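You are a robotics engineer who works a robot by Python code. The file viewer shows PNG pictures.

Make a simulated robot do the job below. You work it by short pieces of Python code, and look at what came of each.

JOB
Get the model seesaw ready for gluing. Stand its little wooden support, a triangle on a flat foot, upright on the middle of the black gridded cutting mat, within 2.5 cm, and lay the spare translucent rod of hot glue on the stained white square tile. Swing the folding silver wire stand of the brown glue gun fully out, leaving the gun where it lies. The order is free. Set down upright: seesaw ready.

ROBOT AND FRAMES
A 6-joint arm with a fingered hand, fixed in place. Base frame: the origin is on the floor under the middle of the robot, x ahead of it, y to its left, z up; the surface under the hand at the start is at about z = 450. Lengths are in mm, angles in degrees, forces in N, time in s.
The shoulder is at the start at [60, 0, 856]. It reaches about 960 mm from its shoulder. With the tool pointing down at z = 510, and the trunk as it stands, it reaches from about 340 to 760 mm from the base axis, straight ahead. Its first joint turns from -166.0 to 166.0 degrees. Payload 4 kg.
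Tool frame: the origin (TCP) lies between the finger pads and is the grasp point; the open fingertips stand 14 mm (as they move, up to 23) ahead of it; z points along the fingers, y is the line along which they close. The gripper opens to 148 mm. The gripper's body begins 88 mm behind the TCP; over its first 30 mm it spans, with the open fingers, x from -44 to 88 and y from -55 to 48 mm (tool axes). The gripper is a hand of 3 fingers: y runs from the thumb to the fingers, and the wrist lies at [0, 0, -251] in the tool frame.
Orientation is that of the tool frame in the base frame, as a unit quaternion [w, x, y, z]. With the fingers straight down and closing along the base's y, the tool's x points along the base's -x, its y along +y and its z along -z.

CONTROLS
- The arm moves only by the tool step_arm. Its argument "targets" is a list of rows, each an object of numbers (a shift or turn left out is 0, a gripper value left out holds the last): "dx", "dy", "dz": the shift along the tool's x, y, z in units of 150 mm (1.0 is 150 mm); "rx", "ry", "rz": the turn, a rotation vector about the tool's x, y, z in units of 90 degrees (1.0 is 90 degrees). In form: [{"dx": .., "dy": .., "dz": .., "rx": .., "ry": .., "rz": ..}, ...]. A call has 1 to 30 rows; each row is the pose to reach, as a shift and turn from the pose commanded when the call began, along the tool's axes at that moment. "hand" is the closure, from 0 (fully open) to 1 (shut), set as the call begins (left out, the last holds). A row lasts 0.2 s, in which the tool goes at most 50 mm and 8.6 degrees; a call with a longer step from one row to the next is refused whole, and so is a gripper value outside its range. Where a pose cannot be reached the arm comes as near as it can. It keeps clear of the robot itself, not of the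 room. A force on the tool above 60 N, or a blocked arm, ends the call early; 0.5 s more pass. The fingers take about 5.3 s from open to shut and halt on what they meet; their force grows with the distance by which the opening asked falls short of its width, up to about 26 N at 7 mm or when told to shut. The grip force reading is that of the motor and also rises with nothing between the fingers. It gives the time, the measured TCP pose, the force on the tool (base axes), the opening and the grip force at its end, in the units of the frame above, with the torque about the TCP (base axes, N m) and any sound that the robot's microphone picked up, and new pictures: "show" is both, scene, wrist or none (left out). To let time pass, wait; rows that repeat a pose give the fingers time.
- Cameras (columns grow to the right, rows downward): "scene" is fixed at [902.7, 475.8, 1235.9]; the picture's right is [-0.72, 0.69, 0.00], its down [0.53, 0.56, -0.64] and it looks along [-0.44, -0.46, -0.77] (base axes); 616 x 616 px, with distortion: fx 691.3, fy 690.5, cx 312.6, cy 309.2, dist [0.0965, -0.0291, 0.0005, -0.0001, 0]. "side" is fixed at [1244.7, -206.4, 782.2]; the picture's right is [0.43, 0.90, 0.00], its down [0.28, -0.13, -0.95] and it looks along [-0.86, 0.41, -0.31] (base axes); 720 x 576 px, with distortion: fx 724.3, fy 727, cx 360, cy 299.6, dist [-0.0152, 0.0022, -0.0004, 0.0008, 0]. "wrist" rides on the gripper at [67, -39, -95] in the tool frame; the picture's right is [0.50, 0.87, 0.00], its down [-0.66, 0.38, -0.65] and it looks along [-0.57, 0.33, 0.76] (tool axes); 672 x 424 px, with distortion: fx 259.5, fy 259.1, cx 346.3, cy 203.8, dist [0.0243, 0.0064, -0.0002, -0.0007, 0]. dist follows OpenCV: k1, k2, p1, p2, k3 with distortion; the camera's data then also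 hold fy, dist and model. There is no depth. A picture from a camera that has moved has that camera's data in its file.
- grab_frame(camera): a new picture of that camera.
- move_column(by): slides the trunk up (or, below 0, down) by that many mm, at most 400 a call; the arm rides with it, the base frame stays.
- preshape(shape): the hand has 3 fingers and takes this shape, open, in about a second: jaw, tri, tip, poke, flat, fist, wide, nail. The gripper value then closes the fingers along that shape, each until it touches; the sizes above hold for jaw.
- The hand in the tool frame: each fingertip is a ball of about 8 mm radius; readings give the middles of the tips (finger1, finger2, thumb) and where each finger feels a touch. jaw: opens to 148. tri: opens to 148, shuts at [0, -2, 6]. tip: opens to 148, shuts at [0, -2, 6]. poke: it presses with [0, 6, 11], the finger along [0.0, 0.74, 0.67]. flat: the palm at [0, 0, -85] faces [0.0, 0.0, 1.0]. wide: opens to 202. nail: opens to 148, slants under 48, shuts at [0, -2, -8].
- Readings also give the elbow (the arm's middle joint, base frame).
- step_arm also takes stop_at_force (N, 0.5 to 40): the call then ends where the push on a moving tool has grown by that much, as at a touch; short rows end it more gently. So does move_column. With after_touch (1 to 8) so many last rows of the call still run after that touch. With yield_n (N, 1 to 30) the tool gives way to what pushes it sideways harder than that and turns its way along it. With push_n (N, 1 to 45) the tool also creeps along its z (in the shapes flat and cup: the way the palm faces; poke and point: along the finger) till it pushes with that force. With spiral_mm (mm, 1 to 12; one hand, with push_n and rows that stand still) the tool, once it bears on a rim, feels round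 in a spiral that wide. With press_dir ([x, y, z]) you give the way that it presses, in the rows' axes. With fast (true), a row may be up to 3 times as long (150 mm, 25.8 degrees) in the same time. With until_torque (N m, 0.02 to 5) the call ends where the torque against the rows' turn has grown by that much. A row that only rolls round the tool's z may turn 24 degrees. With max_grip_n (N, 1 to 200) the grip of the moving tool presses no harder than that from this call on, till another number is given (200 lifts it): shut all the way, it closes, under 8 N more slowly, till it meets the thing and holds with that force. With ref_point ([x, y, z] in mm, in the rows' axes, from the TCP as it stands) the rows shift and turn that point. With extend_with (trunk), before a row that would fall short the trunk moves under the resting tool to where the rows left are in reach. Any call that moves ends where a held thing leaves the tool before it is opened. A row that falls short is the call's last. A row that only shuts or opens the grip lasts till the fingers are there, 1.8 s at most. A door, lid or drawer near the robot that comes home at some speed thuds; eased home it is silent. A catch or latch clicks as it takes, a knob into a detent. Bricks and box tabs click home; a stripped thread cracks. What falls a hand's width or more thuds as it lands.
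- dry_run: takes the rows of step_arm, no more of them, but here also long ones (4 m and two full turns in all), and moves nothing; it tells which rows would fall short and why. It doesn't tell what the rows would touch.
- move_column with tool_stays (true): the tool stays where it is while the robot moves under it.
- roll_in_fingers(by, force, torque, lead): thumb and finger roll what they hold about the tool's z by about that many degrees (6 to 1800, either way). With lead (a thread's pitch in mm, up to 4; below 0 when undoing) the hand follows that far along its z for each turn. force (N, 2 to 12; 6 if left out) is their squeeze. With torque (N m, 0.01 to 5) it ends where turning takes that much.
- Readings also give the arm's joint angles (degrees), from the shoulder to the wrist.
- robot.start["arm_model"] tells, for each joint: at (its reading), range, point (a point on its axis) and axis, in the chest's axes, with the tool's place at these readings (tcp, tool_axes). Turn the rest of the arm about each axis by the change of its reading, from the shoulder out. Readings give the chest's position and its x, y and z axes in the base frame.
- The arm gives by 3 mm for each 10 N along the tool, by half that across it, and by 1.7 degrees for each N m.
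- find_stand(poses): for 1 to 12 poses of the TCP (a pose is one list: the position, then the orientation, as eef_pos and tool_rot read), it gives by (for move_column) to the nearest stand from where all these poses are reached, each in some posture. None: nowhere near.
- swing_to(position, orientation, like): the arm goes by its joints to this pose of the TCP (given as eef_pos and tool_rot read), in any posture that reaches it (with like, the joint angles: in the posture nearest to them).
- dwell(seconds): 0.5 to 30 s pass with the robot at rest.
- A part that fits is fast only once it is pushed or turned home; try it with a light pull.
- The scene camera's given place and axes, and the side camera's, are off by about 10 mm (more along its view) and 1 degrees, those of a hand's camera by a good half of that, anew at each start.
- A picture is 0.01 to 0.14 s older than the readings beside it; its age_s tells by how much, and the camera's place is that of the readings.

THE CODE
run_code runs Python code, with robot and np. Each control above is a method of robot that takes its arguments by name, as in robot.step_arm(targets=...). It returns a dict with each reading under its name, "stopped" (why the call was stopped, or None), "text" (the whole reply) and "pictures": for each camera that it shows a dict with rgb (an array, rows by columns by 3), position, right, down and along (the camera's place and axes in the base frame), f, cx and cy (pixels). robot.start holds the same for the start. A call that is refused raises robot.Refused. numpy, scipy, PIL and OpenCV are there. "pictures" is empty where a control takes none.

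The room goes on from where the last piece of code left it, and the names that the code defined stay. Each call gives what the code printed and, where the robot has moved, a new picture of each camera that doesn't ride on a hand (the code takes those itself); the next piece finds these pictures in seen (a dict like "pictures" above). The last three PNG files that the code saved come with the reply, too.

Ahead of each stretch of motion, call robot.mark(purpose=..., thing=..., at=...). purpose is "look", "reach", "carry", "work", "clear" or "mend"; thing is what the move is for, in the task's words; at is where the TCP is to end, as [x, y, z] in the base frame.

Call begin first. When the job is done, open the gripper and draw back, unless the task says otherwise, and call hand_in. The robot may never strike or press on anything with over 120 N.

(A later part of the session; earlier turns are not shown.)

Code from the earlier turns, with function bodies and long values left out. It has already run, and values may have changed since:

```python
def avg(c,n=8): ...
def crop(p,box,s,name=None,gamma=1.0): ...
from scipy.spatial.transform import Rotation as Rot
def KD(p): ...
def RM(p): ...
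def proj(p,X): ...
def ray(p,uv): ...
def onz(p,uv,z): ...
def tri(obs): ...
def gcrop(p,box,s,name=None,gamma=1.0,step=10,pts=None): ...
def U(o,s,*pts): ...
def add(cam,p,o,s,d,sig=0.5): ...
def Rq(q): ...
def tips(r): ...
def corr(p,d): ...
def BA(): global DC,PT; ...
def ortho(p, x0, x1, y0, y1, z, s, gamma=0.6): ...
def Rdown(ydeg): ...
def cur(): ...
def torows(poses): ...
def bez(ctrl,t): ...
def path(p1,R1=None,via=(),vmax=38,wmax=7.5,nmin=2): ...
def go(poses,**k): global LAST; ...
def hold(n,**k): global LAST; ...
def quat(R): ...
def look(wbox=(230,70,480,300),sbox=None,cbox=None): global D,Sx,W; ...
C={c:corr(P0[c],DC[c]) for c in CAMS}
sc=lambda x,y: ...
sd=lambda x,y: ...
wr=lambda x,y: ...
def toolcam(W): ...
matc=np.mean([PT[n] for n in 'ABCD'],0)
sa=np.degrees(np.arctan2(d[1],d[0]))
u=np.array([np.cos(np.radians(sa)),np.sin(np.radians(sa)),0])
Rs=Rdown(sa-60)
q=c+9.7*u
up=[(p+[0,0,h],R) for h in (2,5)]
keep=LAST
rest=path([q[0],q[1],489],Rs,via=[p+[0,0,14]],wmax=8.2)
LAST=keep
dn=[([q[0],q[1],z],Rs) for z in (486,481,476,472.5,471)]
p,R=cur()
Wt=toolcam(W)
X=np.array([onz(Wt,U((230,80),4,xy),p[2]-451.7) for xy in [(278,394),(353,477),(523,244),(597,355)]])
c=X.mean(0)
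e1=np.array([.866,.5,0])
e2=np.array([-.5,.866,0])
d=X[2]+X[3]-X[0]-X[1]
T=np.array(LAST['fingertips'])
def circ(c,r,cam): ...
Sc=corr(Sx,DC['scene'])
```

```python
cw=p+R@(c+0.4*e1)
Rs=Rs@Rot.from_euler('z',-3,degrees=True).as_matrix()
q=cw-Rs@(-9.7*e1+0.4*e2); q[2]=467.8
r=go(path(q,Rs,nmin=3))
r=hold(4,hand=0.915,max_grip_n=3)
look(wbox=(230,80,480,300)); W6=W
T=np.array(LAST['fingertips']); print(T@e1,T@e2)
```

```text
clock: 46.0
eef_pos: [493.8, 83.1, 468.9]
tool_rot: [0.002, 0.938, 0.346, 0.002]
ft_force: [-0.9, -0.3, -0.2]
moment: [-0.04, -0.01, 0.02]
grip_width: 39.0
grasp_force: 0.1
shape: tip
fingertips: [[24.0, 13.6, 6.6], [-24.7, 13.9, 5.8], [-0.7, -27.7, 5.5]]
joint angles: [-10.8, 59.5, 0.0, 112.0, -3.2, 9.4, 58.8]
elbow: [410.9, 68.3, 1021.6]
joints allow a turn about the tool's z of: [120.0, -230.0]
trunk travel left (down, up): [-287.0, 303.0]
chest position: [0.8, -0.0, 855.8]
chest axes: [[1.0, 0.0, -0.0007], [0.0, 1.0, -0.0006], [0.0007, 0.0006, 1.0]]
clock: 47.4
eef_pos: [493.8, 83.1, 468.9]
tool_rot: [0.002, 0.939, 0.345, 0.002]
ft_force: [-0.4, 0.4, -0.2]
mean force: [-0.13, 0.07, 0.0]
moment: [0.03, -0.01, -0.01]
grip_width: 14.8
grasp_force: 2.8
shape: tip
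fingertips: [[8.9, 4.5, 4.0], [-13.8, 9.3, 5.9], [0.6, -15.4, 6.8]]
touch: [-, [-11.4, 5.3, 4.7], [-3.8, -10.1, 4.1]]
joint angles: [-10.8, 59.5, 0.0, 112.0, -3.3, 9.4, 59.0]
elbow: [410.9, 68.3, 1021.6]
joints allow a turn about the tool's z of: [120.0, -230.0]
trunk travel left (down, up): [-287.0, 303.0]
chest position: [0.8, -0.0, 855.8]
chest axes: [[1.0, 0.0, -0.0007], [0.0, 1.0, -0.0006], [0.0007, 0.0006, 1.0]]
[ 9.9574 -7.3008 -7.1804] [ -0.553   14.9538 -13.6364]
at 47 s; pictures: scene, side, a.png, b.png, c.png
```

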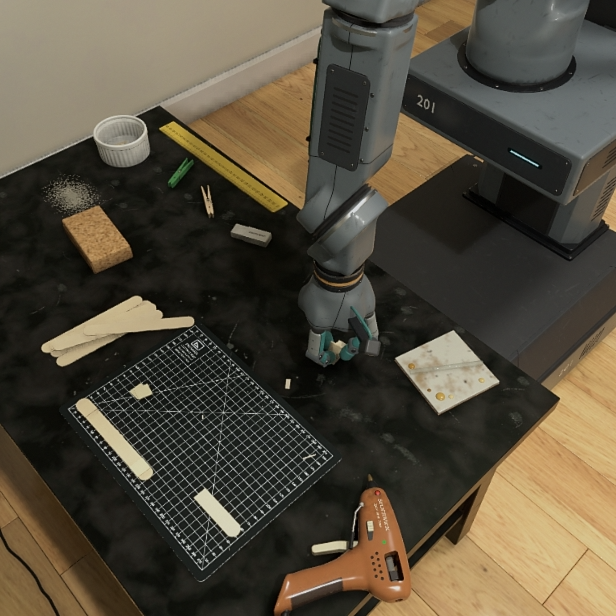

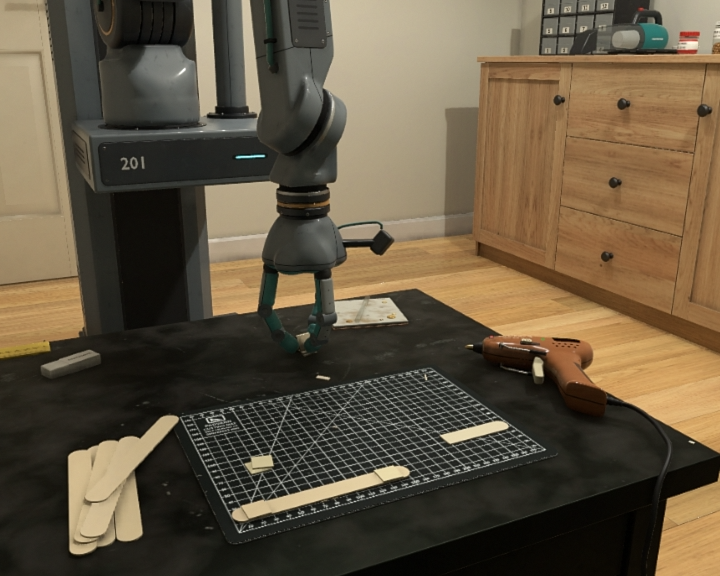

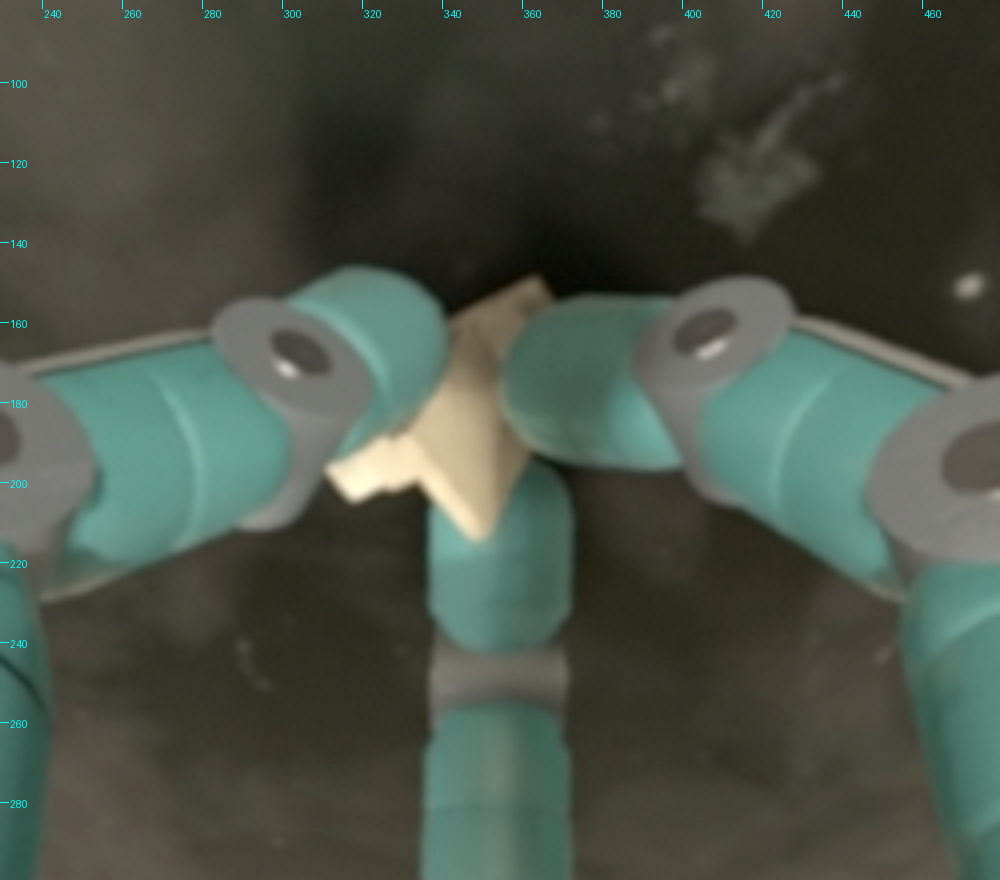

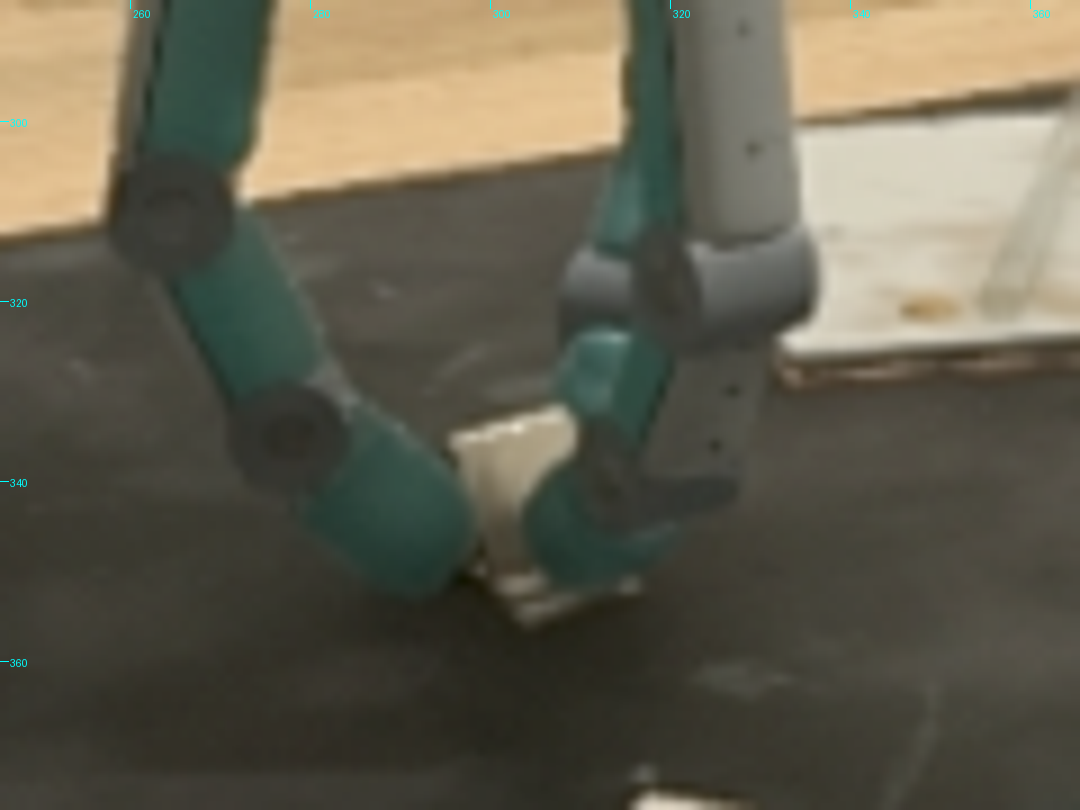

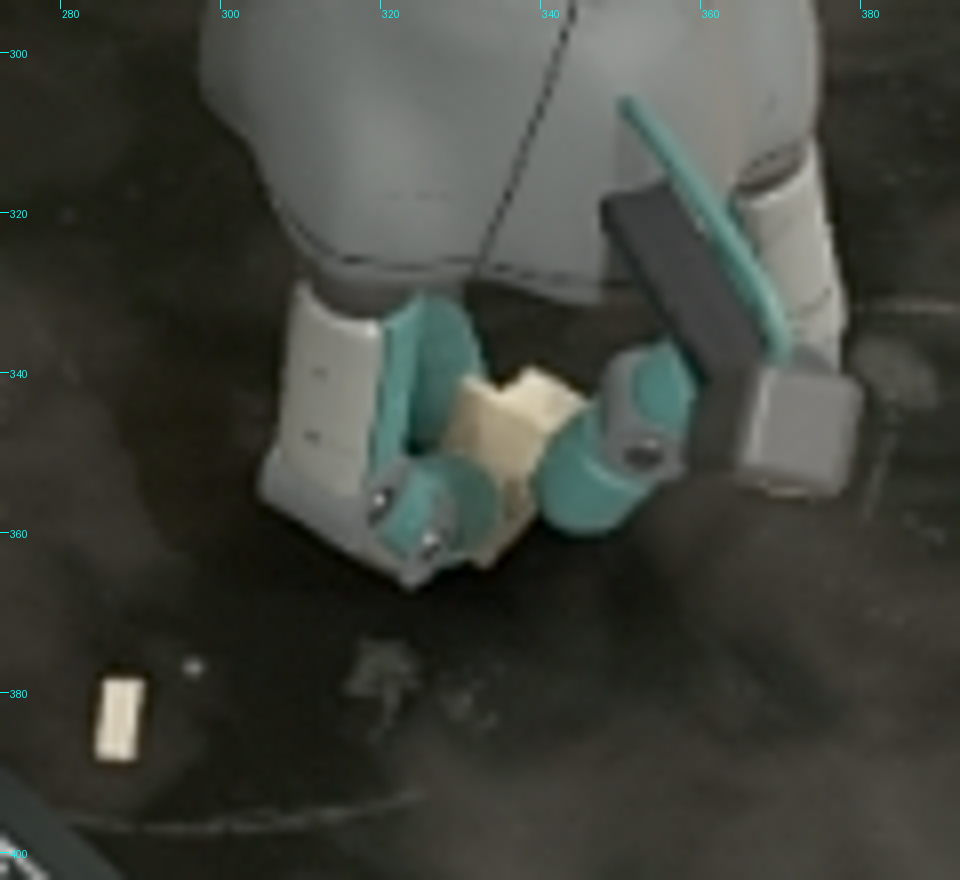

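```python
robot.mark(purpose='carry',thing='little wooden support',at=[float(matc[0]+8),float(matc[1]),472])
p,R=cur()
r=go([(p+[0,0,h],R) for h in (1.5,4,8,12)])
look(wbox=(230,80,480,300))
```

```text
clock: 48.7
eef_pos: [495.3, 82.3, 479.8]
tool_rot: [0.002, 0.938, 0.346, 0.002]
ft_force: [-0.2, 0.3, 0.2]
moment: [0.01, 0.02, 0.01]
grip_width: 14.8
grasp_force: 3.0
shape: tip
fingertips: [[8.9, 4.5, 4.0], [-13.8, 9.3, 5.9], [0.6, -15.4, 6.8]]
touch: [-, [-11.8, 5.7, 4.4], [-2.9, -11.2, 4.4]]
joint angles: [-10.8, 57.8, 0.0, 112.7, -3.5, 10.5, 58.6]
elbow: [405.9, 67.0, 1032.9]
joints allow a turn about the tool's z of: [110.0, -230.0]
trunk travel left (down, up): [-287.0, 303.0]
chest position: [0.8, -0.0, 855.8]
chest axes: [[1.0, 0.0, -0.0007], [0.0, 1.0, -0.0006], [0.0007, 0.0006, 1.0]]
at 49 s; pictures: scene, side, a.png, b.png, c.png
```

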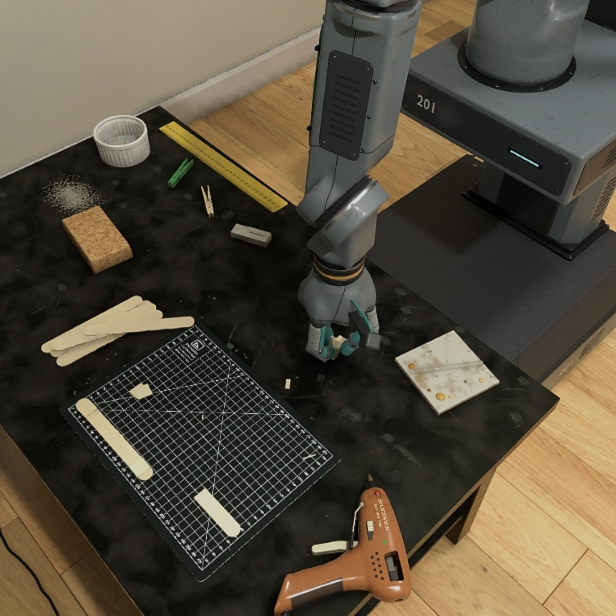

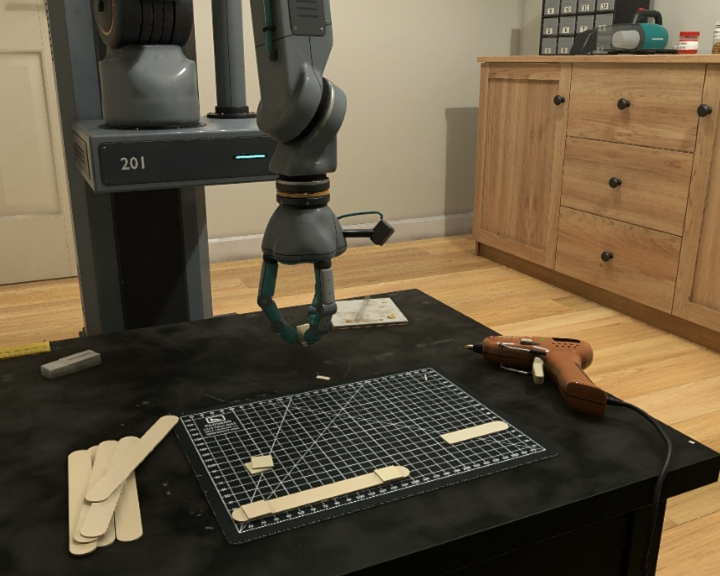

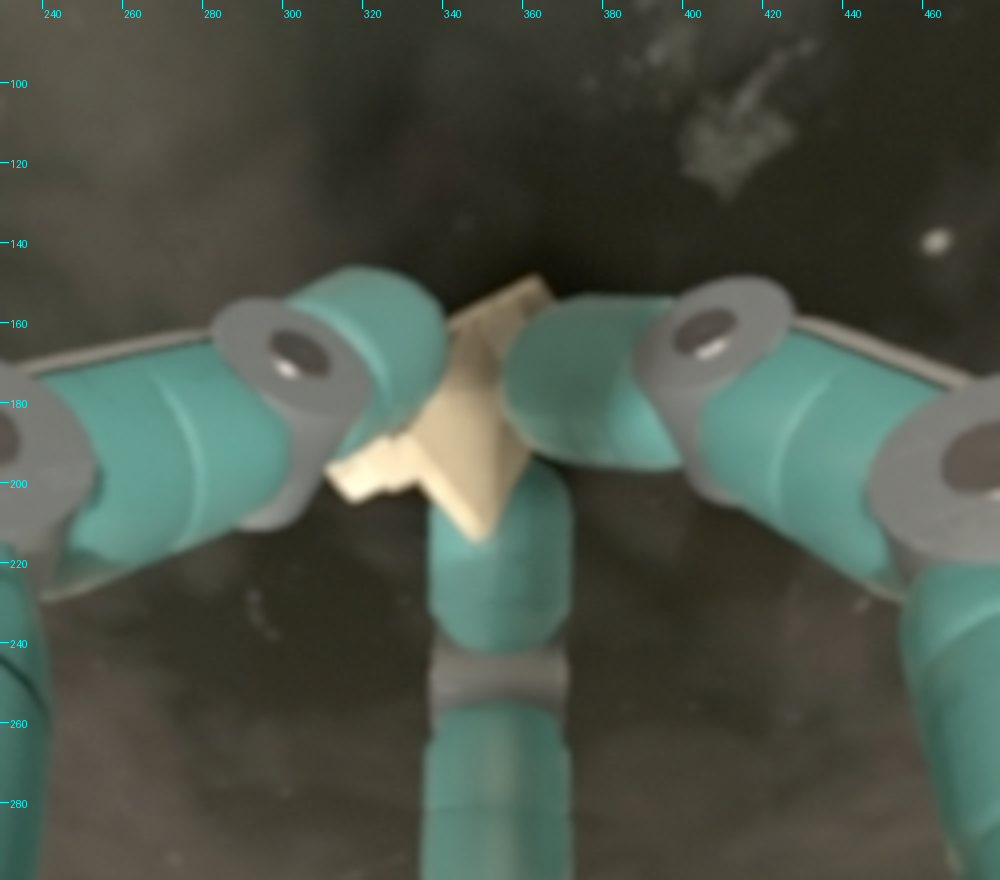

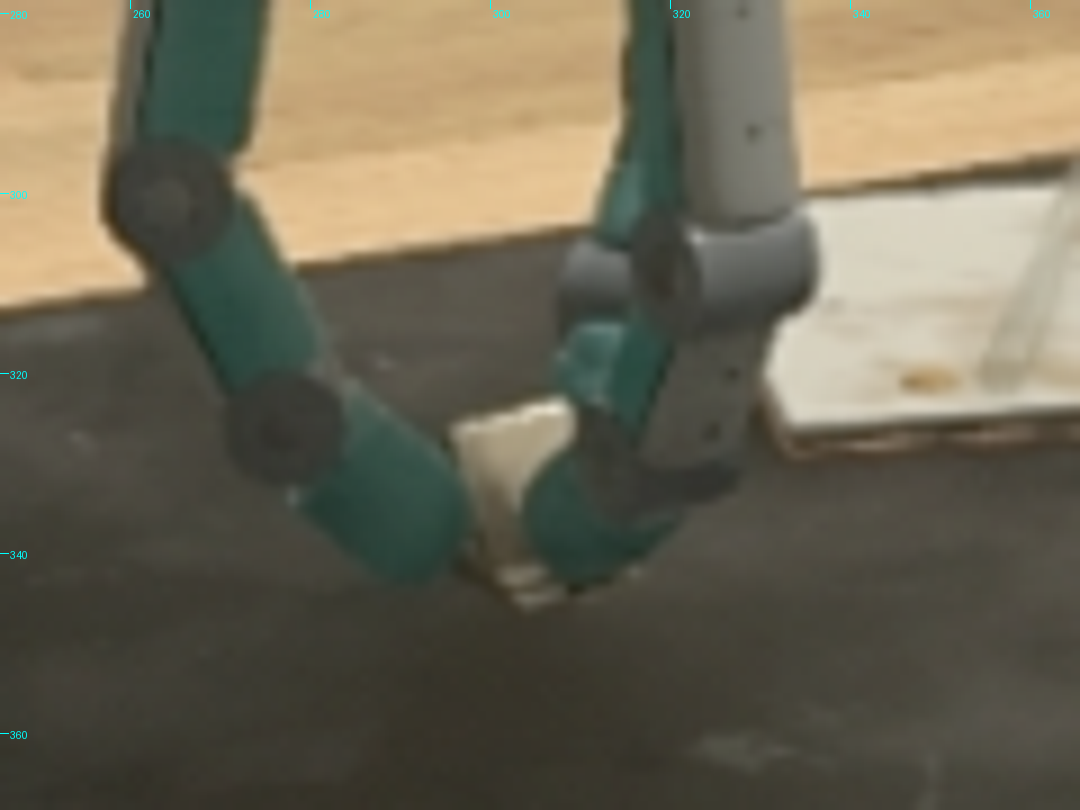

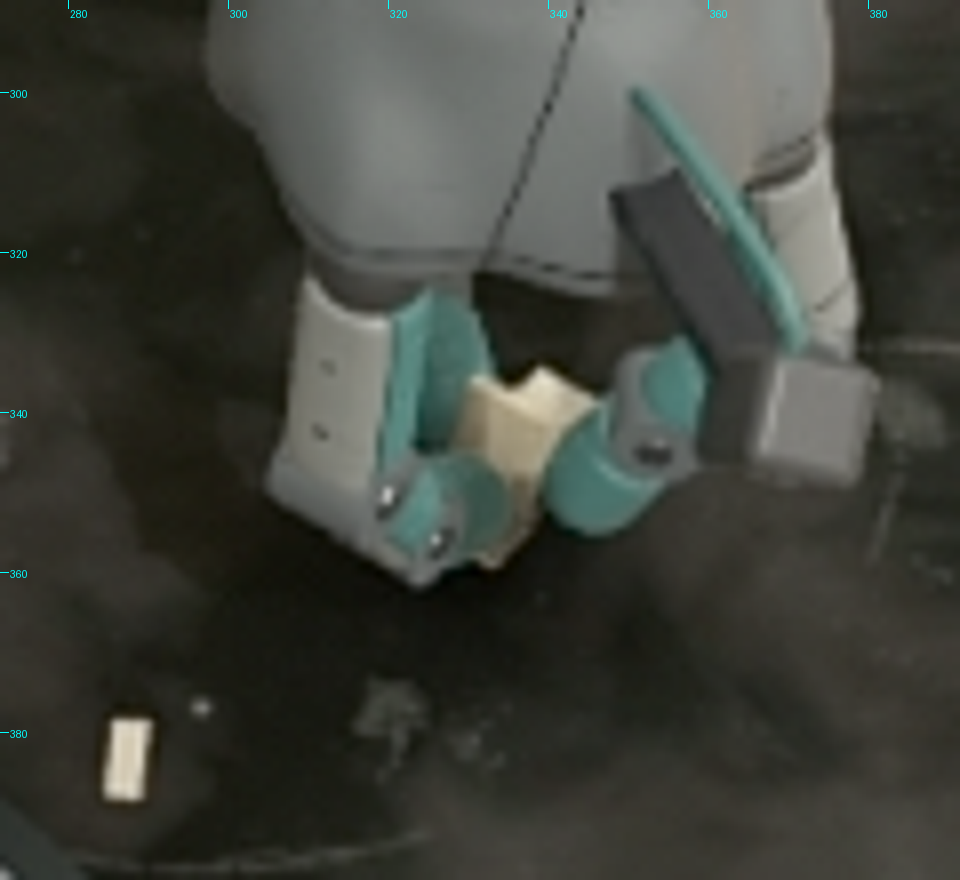

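```python
print('splinter',onz(C['scene'],U((50,300),4,(611,467)),454))
p,R=cur(); Rm=Rdown(-58)
q=matc-Rm@(-8*e1+0.5*e2); q[2]=479
r=go(path(q,Rm,via=[p+[15,0,28],q+[-10,0,32]],nmin=12))
look(wbox=(230,80,480,300))
```

```text
splinter [682.62997709  36.6907661  454.        ]
clock: 51.7
eef_pos: [706.1, 50.8, 479.6]
tool_rot: [0.0, 0.961, 0.278, 0.002]
ft_force: [-0.4, 0.5, -0.5]
moment: [0.0, 0.02, 0.01]
grip_width: 14.7
grasp_force: 2.8
shape: tip
fingertips: [[8.9, 4.5, 4.0], [-13.8, 9.3, 5.9], [0.6, -15.4, 6.8]]
touch: [-, [-11.1, 4.4, 3.7], [-2.8, -10.7, 3.2]]
joint angles: [-4.5, 76.4, 0.0, 55.6, -14.6, 55.6, 47.3]
elbow: [448.2, 29.7, 909.4]
joints allow a turn about the tool's z of: [120.0, -220.0]
trunk travel left (down, up): [-287.0, 303.0]
chest position: [1.1, -0.1, 855.8]
chest axes: [[1.0, 0.0, -0.0011], [0.0, 1.0, -0.0005], [0.0011, 0.0005, 1.0]]
at 52 s; pictures: scene, side, a.png, b.png, c.png
```

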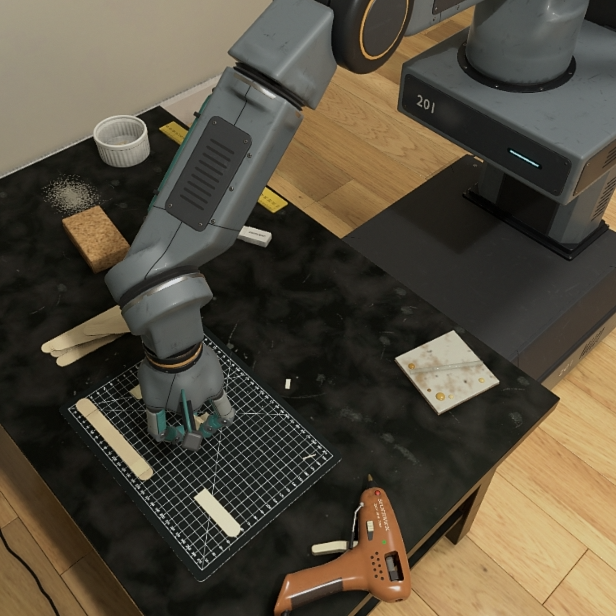

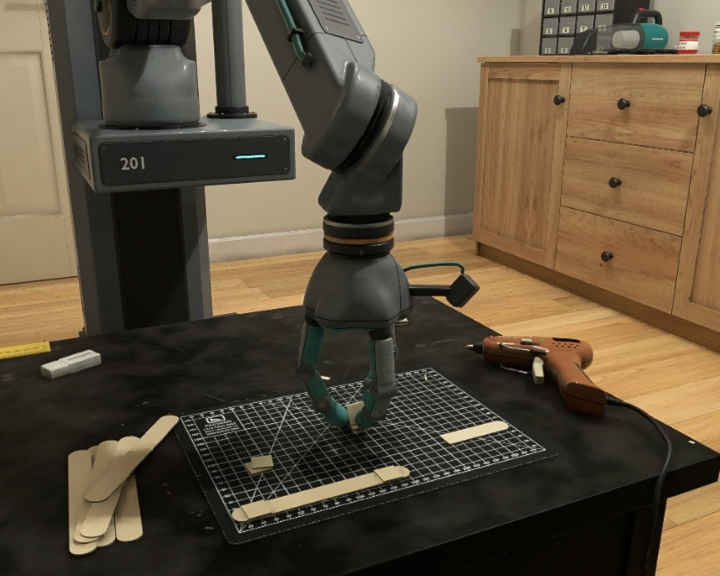

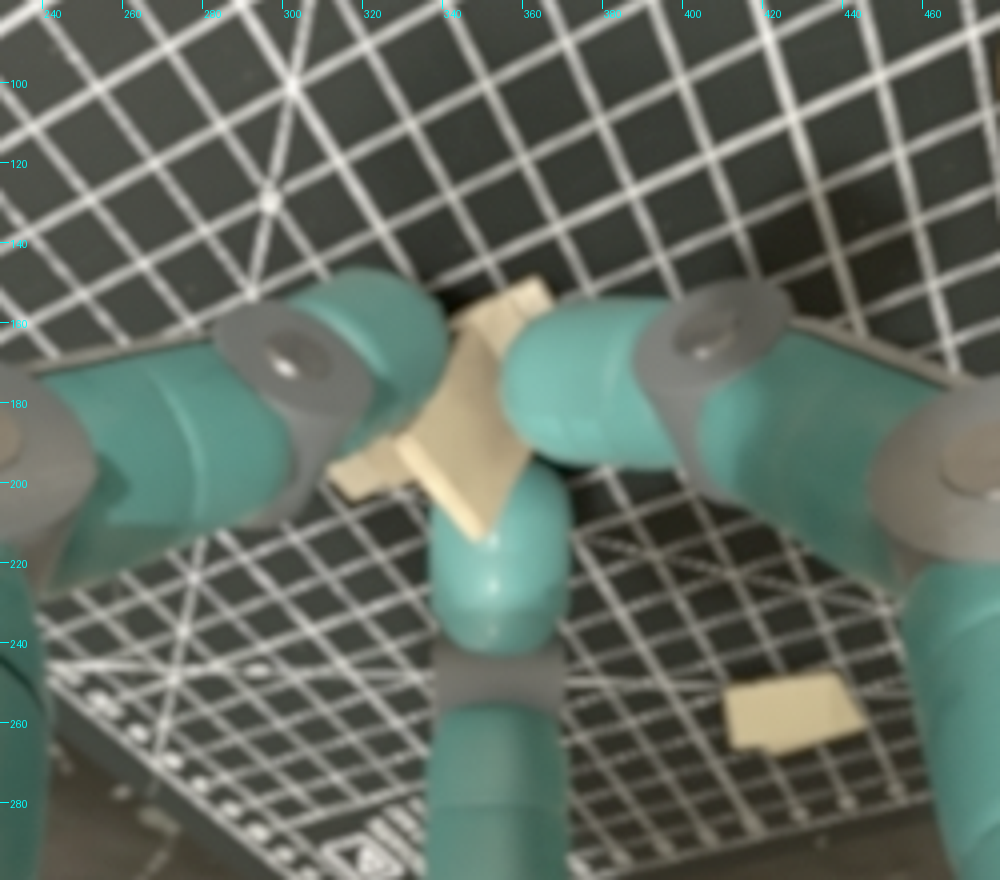

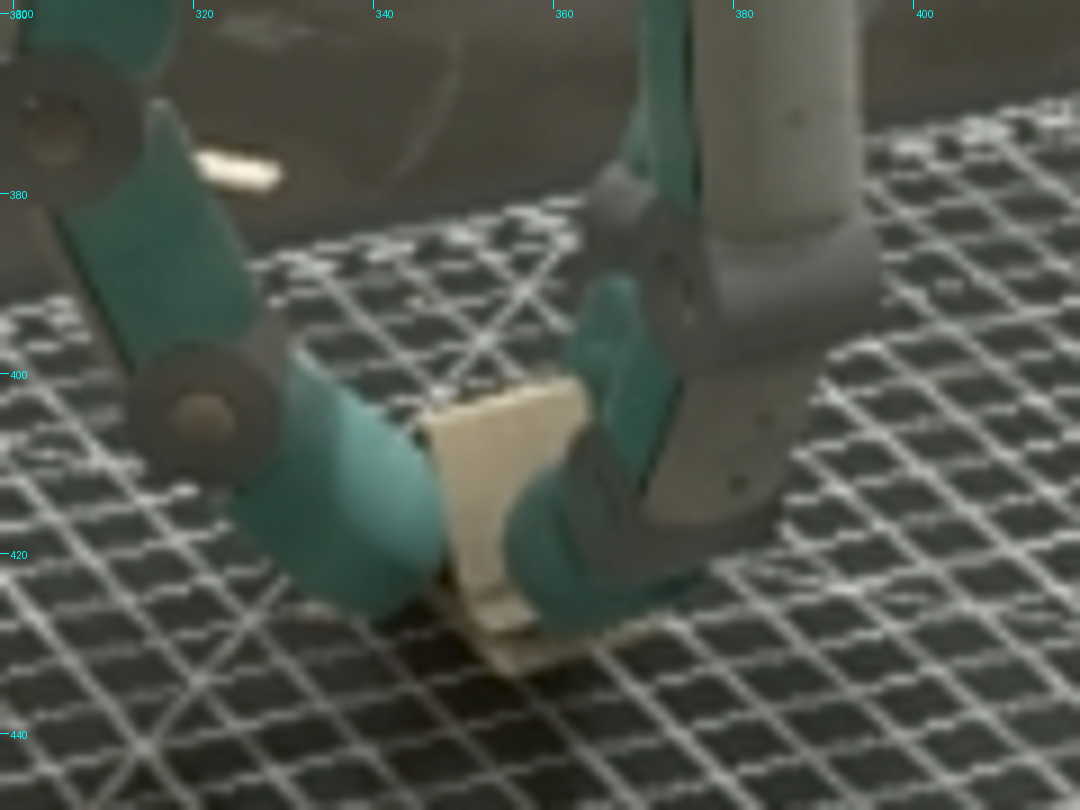

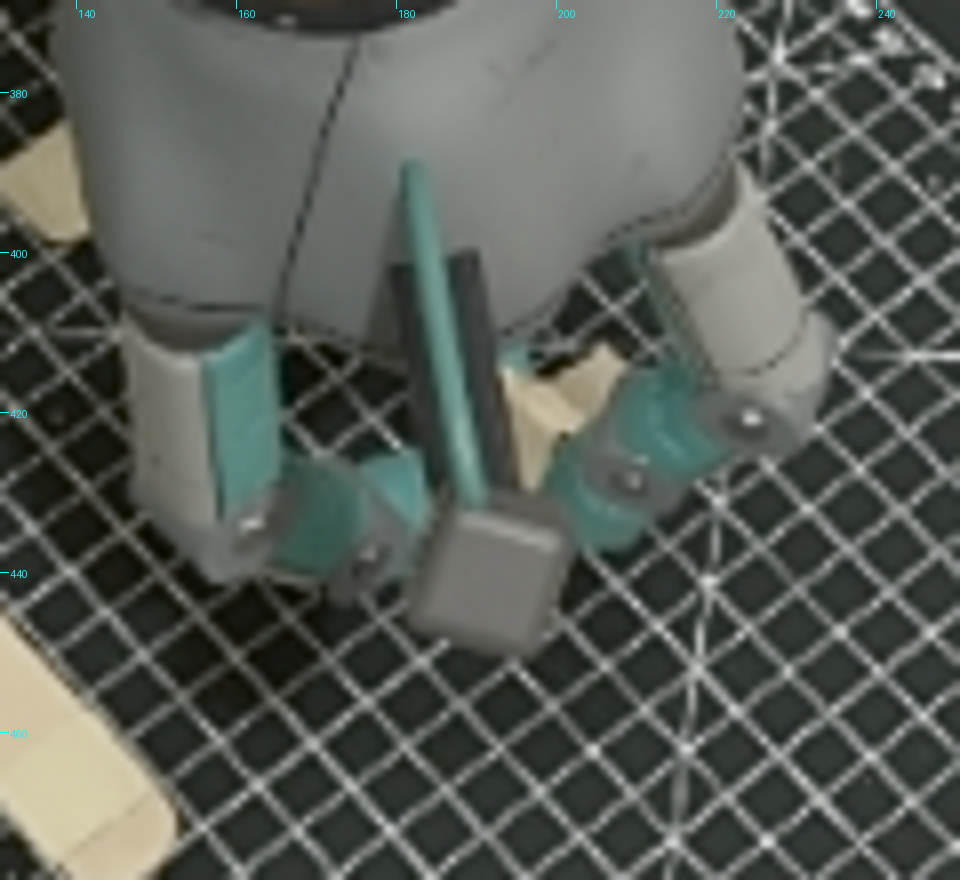

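```python
p,R=cur(); q=p+[1,1.8,0]
r=go([([q[0],q[1],z],Rm) for z in (477,475,473.6,472.8,472.2,471.6,471.0,470.4)],stop_at_force=1.5)
look(wbox=(230,80,480,300))
```

```text
clock: 54.0
eef_pos: [707.2, 54.0, 469.9]
tool_rot: [-0.002, 0.962, 0.273, -0.003]
ft_force: [-0.5, 0.6, 0.7]
moment: [0.0, 0.03, -0.03]
grip_width: 14.7
grasp_force: 3.3
shape: tip
fingertips: [[8.9, 4.5, 4.0], [-13.8, 9.3, 5.9], [0.6, -15.4, 6.8]]
touch: [-, [-10.8, 5.0, 4.1], [-3.4, -10.8, 4.7]]
joint angles: [-4.7, 78.2, 0.0, 53.2, -15.1, 57.2, 47.6]
elbow: [448.3, 32.0, 899.6]
joints allow a turn about the tool's z of: [120.0, -220.0]
trunk travel left (down, up): [-287.0, 303.0]
chest position: [1.1, -0.1, 855.8]
chest axes: [[1.0, 0.0, -0.0011], [0.0, 1.0, -0.0005], [0.0011, 0.0005, 1.0]]
at 54 s; pictures: scene, side, a.png, b.png, c.png
```

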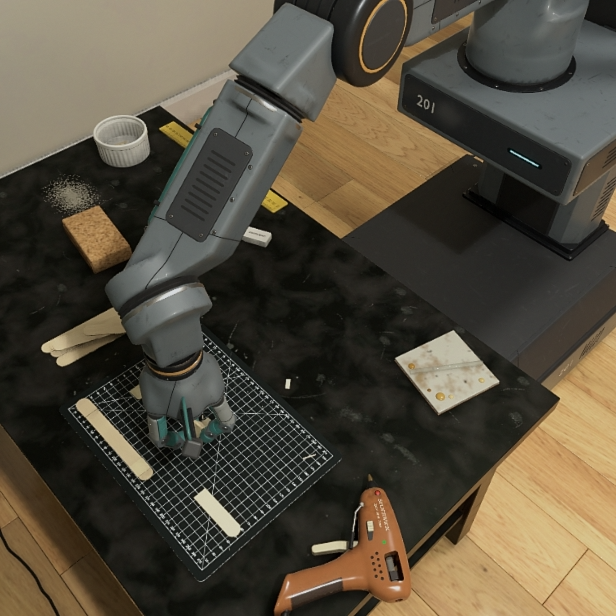

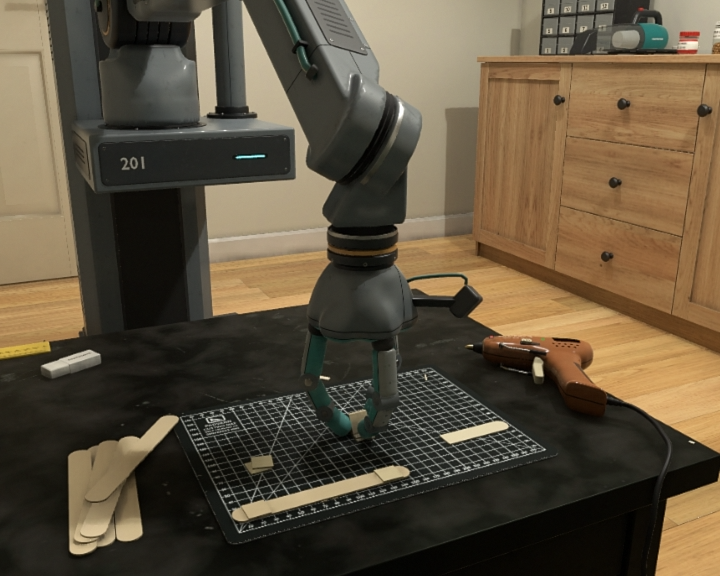

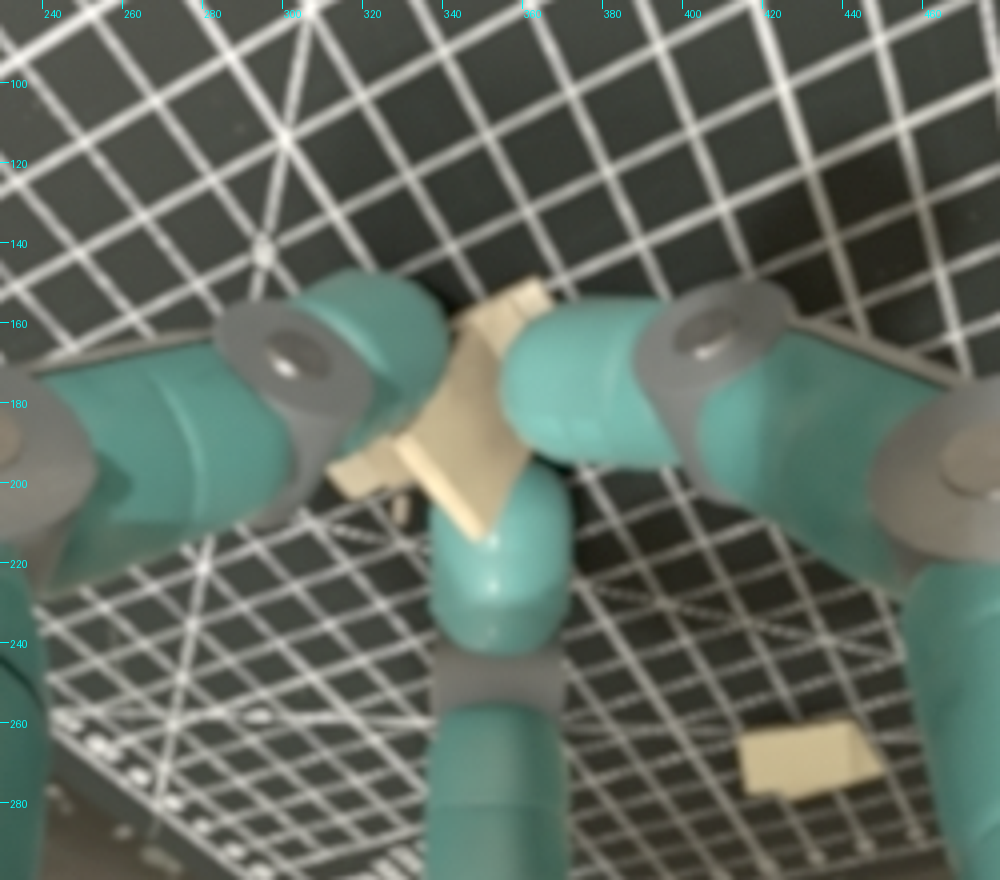

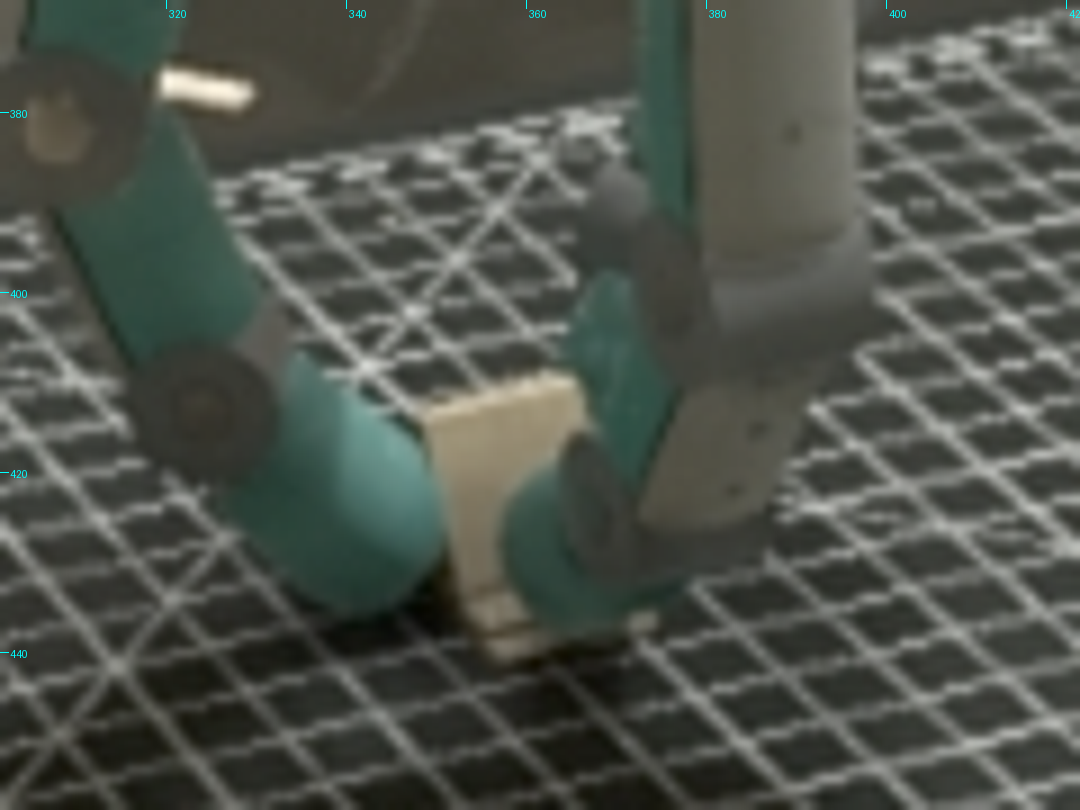

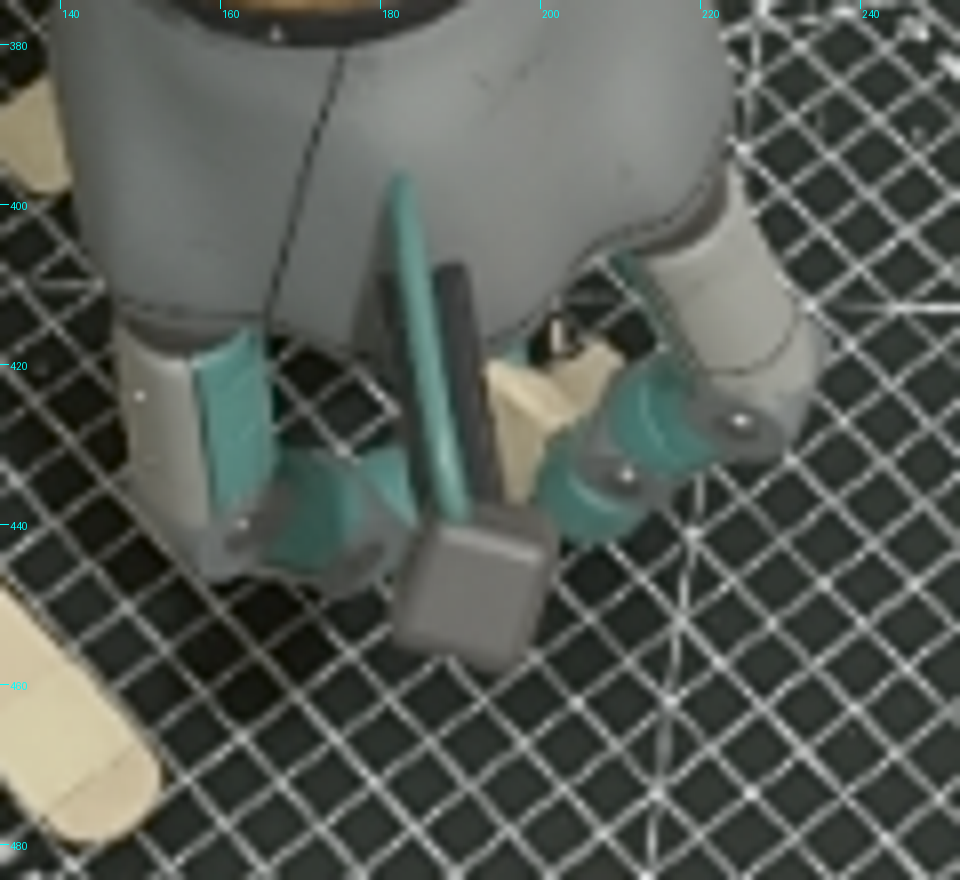

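```python
p,R=cur()
r=go([(p-[0,0,h],R) for h in (0.5,1,1.5,2,2.5,3,3.5)],stop_at_force=1.2)
look(wbox=(230,80,480,300))
```

```text
clock: 55.9
eef_pos: [707.4, 52.9, 469.1]
tool_rot: [-0.002, 0.962, 0.273, -0.003]
ft_force: [0.8, 0.2, 0.4]
moment: [0.0, -0.02, -0.01]
grip_width: 14.2
grasp_force: 3.0
shape: tip
fingertips: [[8.9, 4.5, 4.0], [-13.2, 9.5, 5.7], [0.6, -15.4, 6.8]]
touch: [-, [-10.9, 5.6, 6.5], [-1.6, -11.5, 4.3]]
joint angles: [-4.6, 78.5, 0.0, 52.9, -15.1, 57.2, 47.5]
elbow: [452.1, 31.3, 899.2]
joints allow a turn about the tool's z of: [120.0, -220.0]
trunk travel left (down, up): [-287.0, 303.0]
chest position: [1.1, -0.0, 855.8]
chest axes: [[1.0, 0.0, -0.001], [0.0, 1.0, -0.0005], [0.001, 0.0005, 1.0]]
stopped in row 7: the force on the tool changed by as much as was asked; the commanded pose now lies on the row's line, as far along as the tool got
at 56 s; pictures: scene, side, a.png, b.png, c.png
```

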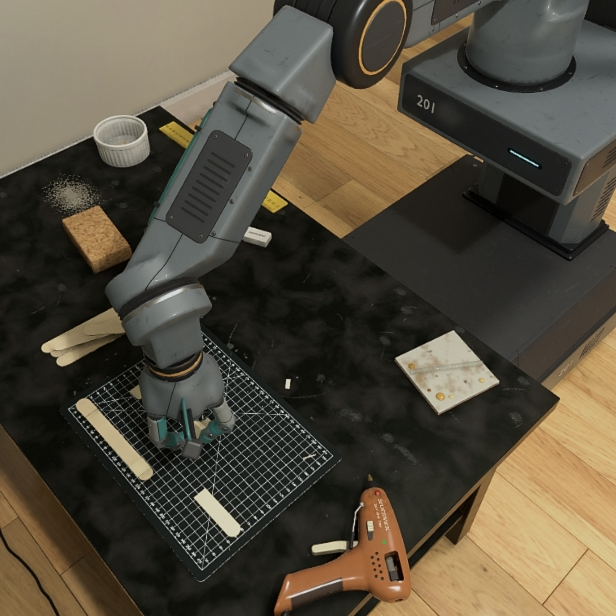

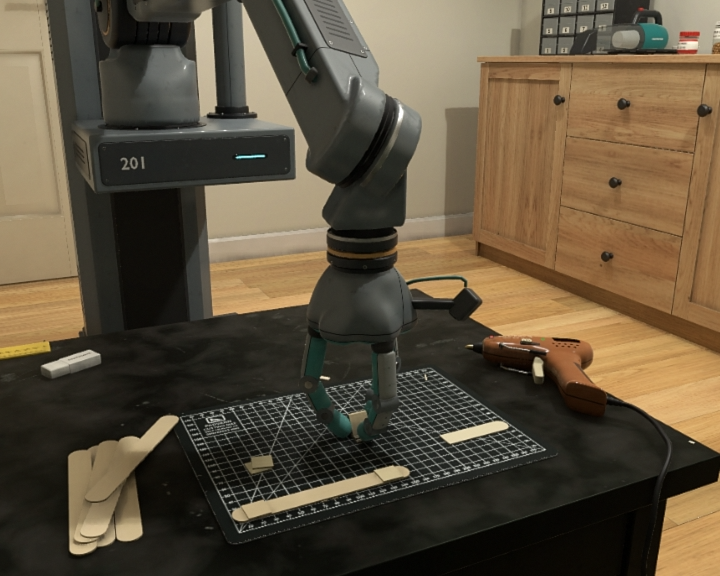

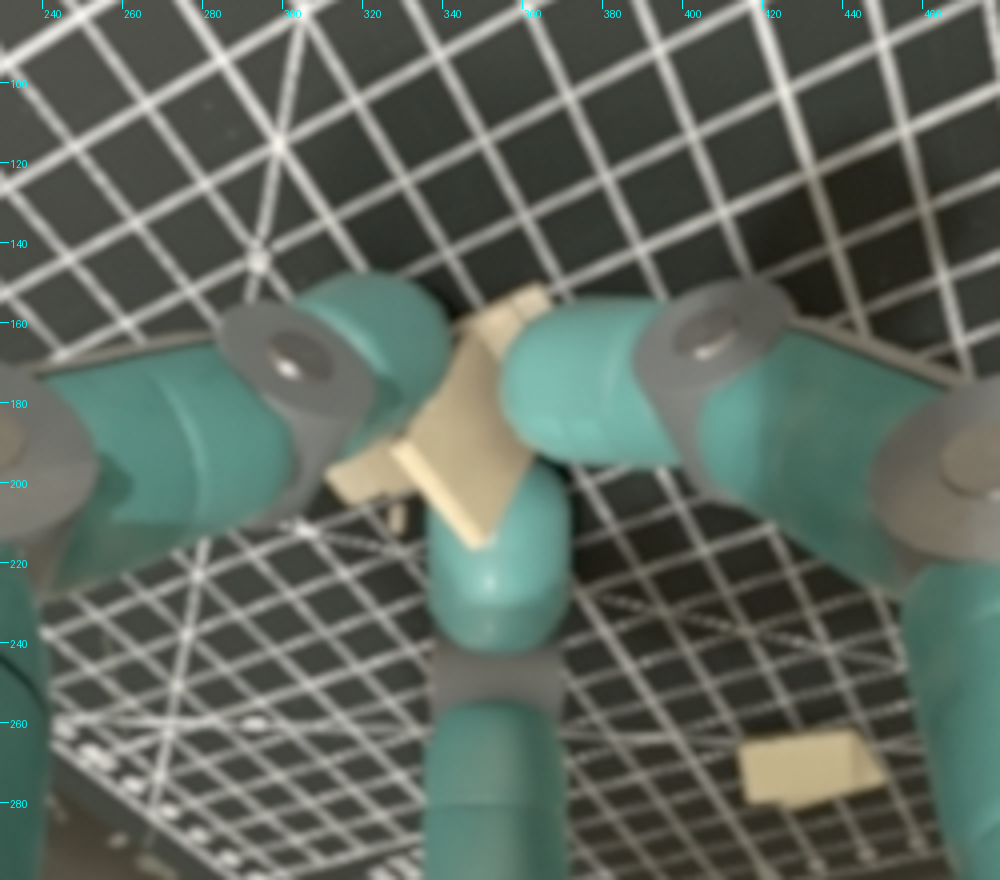

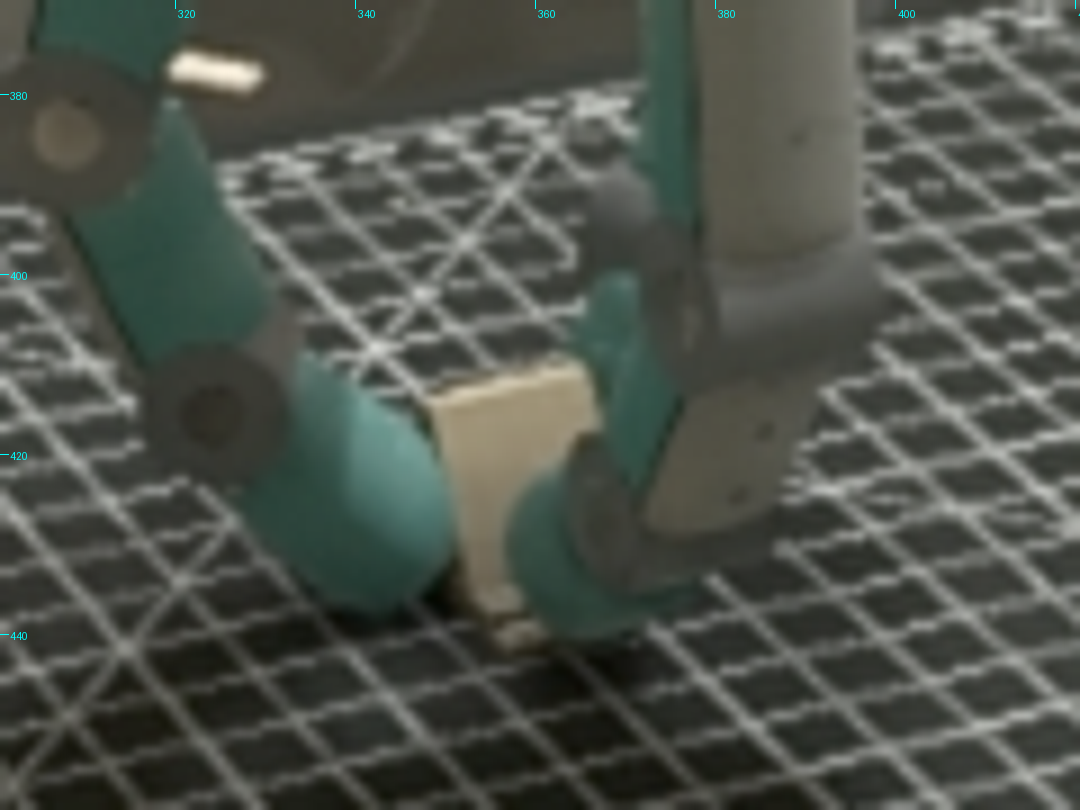

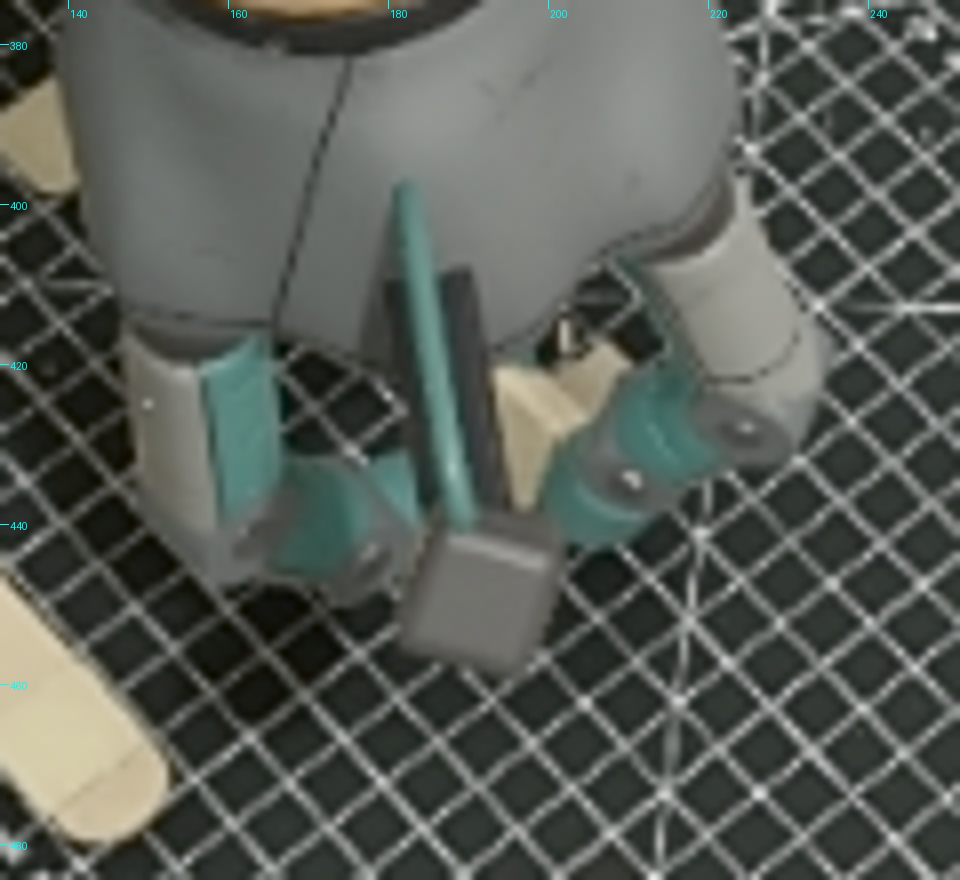

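```python
p,R=cur()
robot.mark(purpose='clear',thing='little wooden support',at=[float(p[0]),float(p[1]),520])
r=hold(3,hand=0.76)
look(wbox=(230,80,480,300)); W7,D7,S7,L7=W,D,Sx,LAST
```

```text
clock: 57.7
eef_pos: [707.4, 52.9, 469.1]
tool_rot: [-0.002, 0.962, 0.273, -0.003]
ft_force: [0.3, -1.0, 1.1]
mean force: [-0.12, 0.07, 0.61]
moment: [0.0, -0.03, 0.0]
grip_width: 35.6
grasp_force: 0.1
shape: tip
fingertips: [[22.5, 13.4, 5.3], [-21.2, 11.4, 6.4], [-0.4, -26.1, 6.3]]
touch: [-, [-18.0, 15.8, 15.0], -]
joint angles: [-4.6, 78.5, 0.0, 52.9, -15.1, 57.2, 47.6]
elbow: [452.1, 31.3, 899.2]
joints allow a turn about the tool's z of: [120.0, -220.0]
trunk travel left (down, up): [-287.0, 303.0]
chest position: [1.1, -0.0, 855.8]
chest axes: [[1.0, 0.0, -0.001], [0.0, 1.0, -0.0005], [0.001, 0.0005, 1.0]]
at 58 s; pictures: scene, side, a.png, b.png, c.png
```

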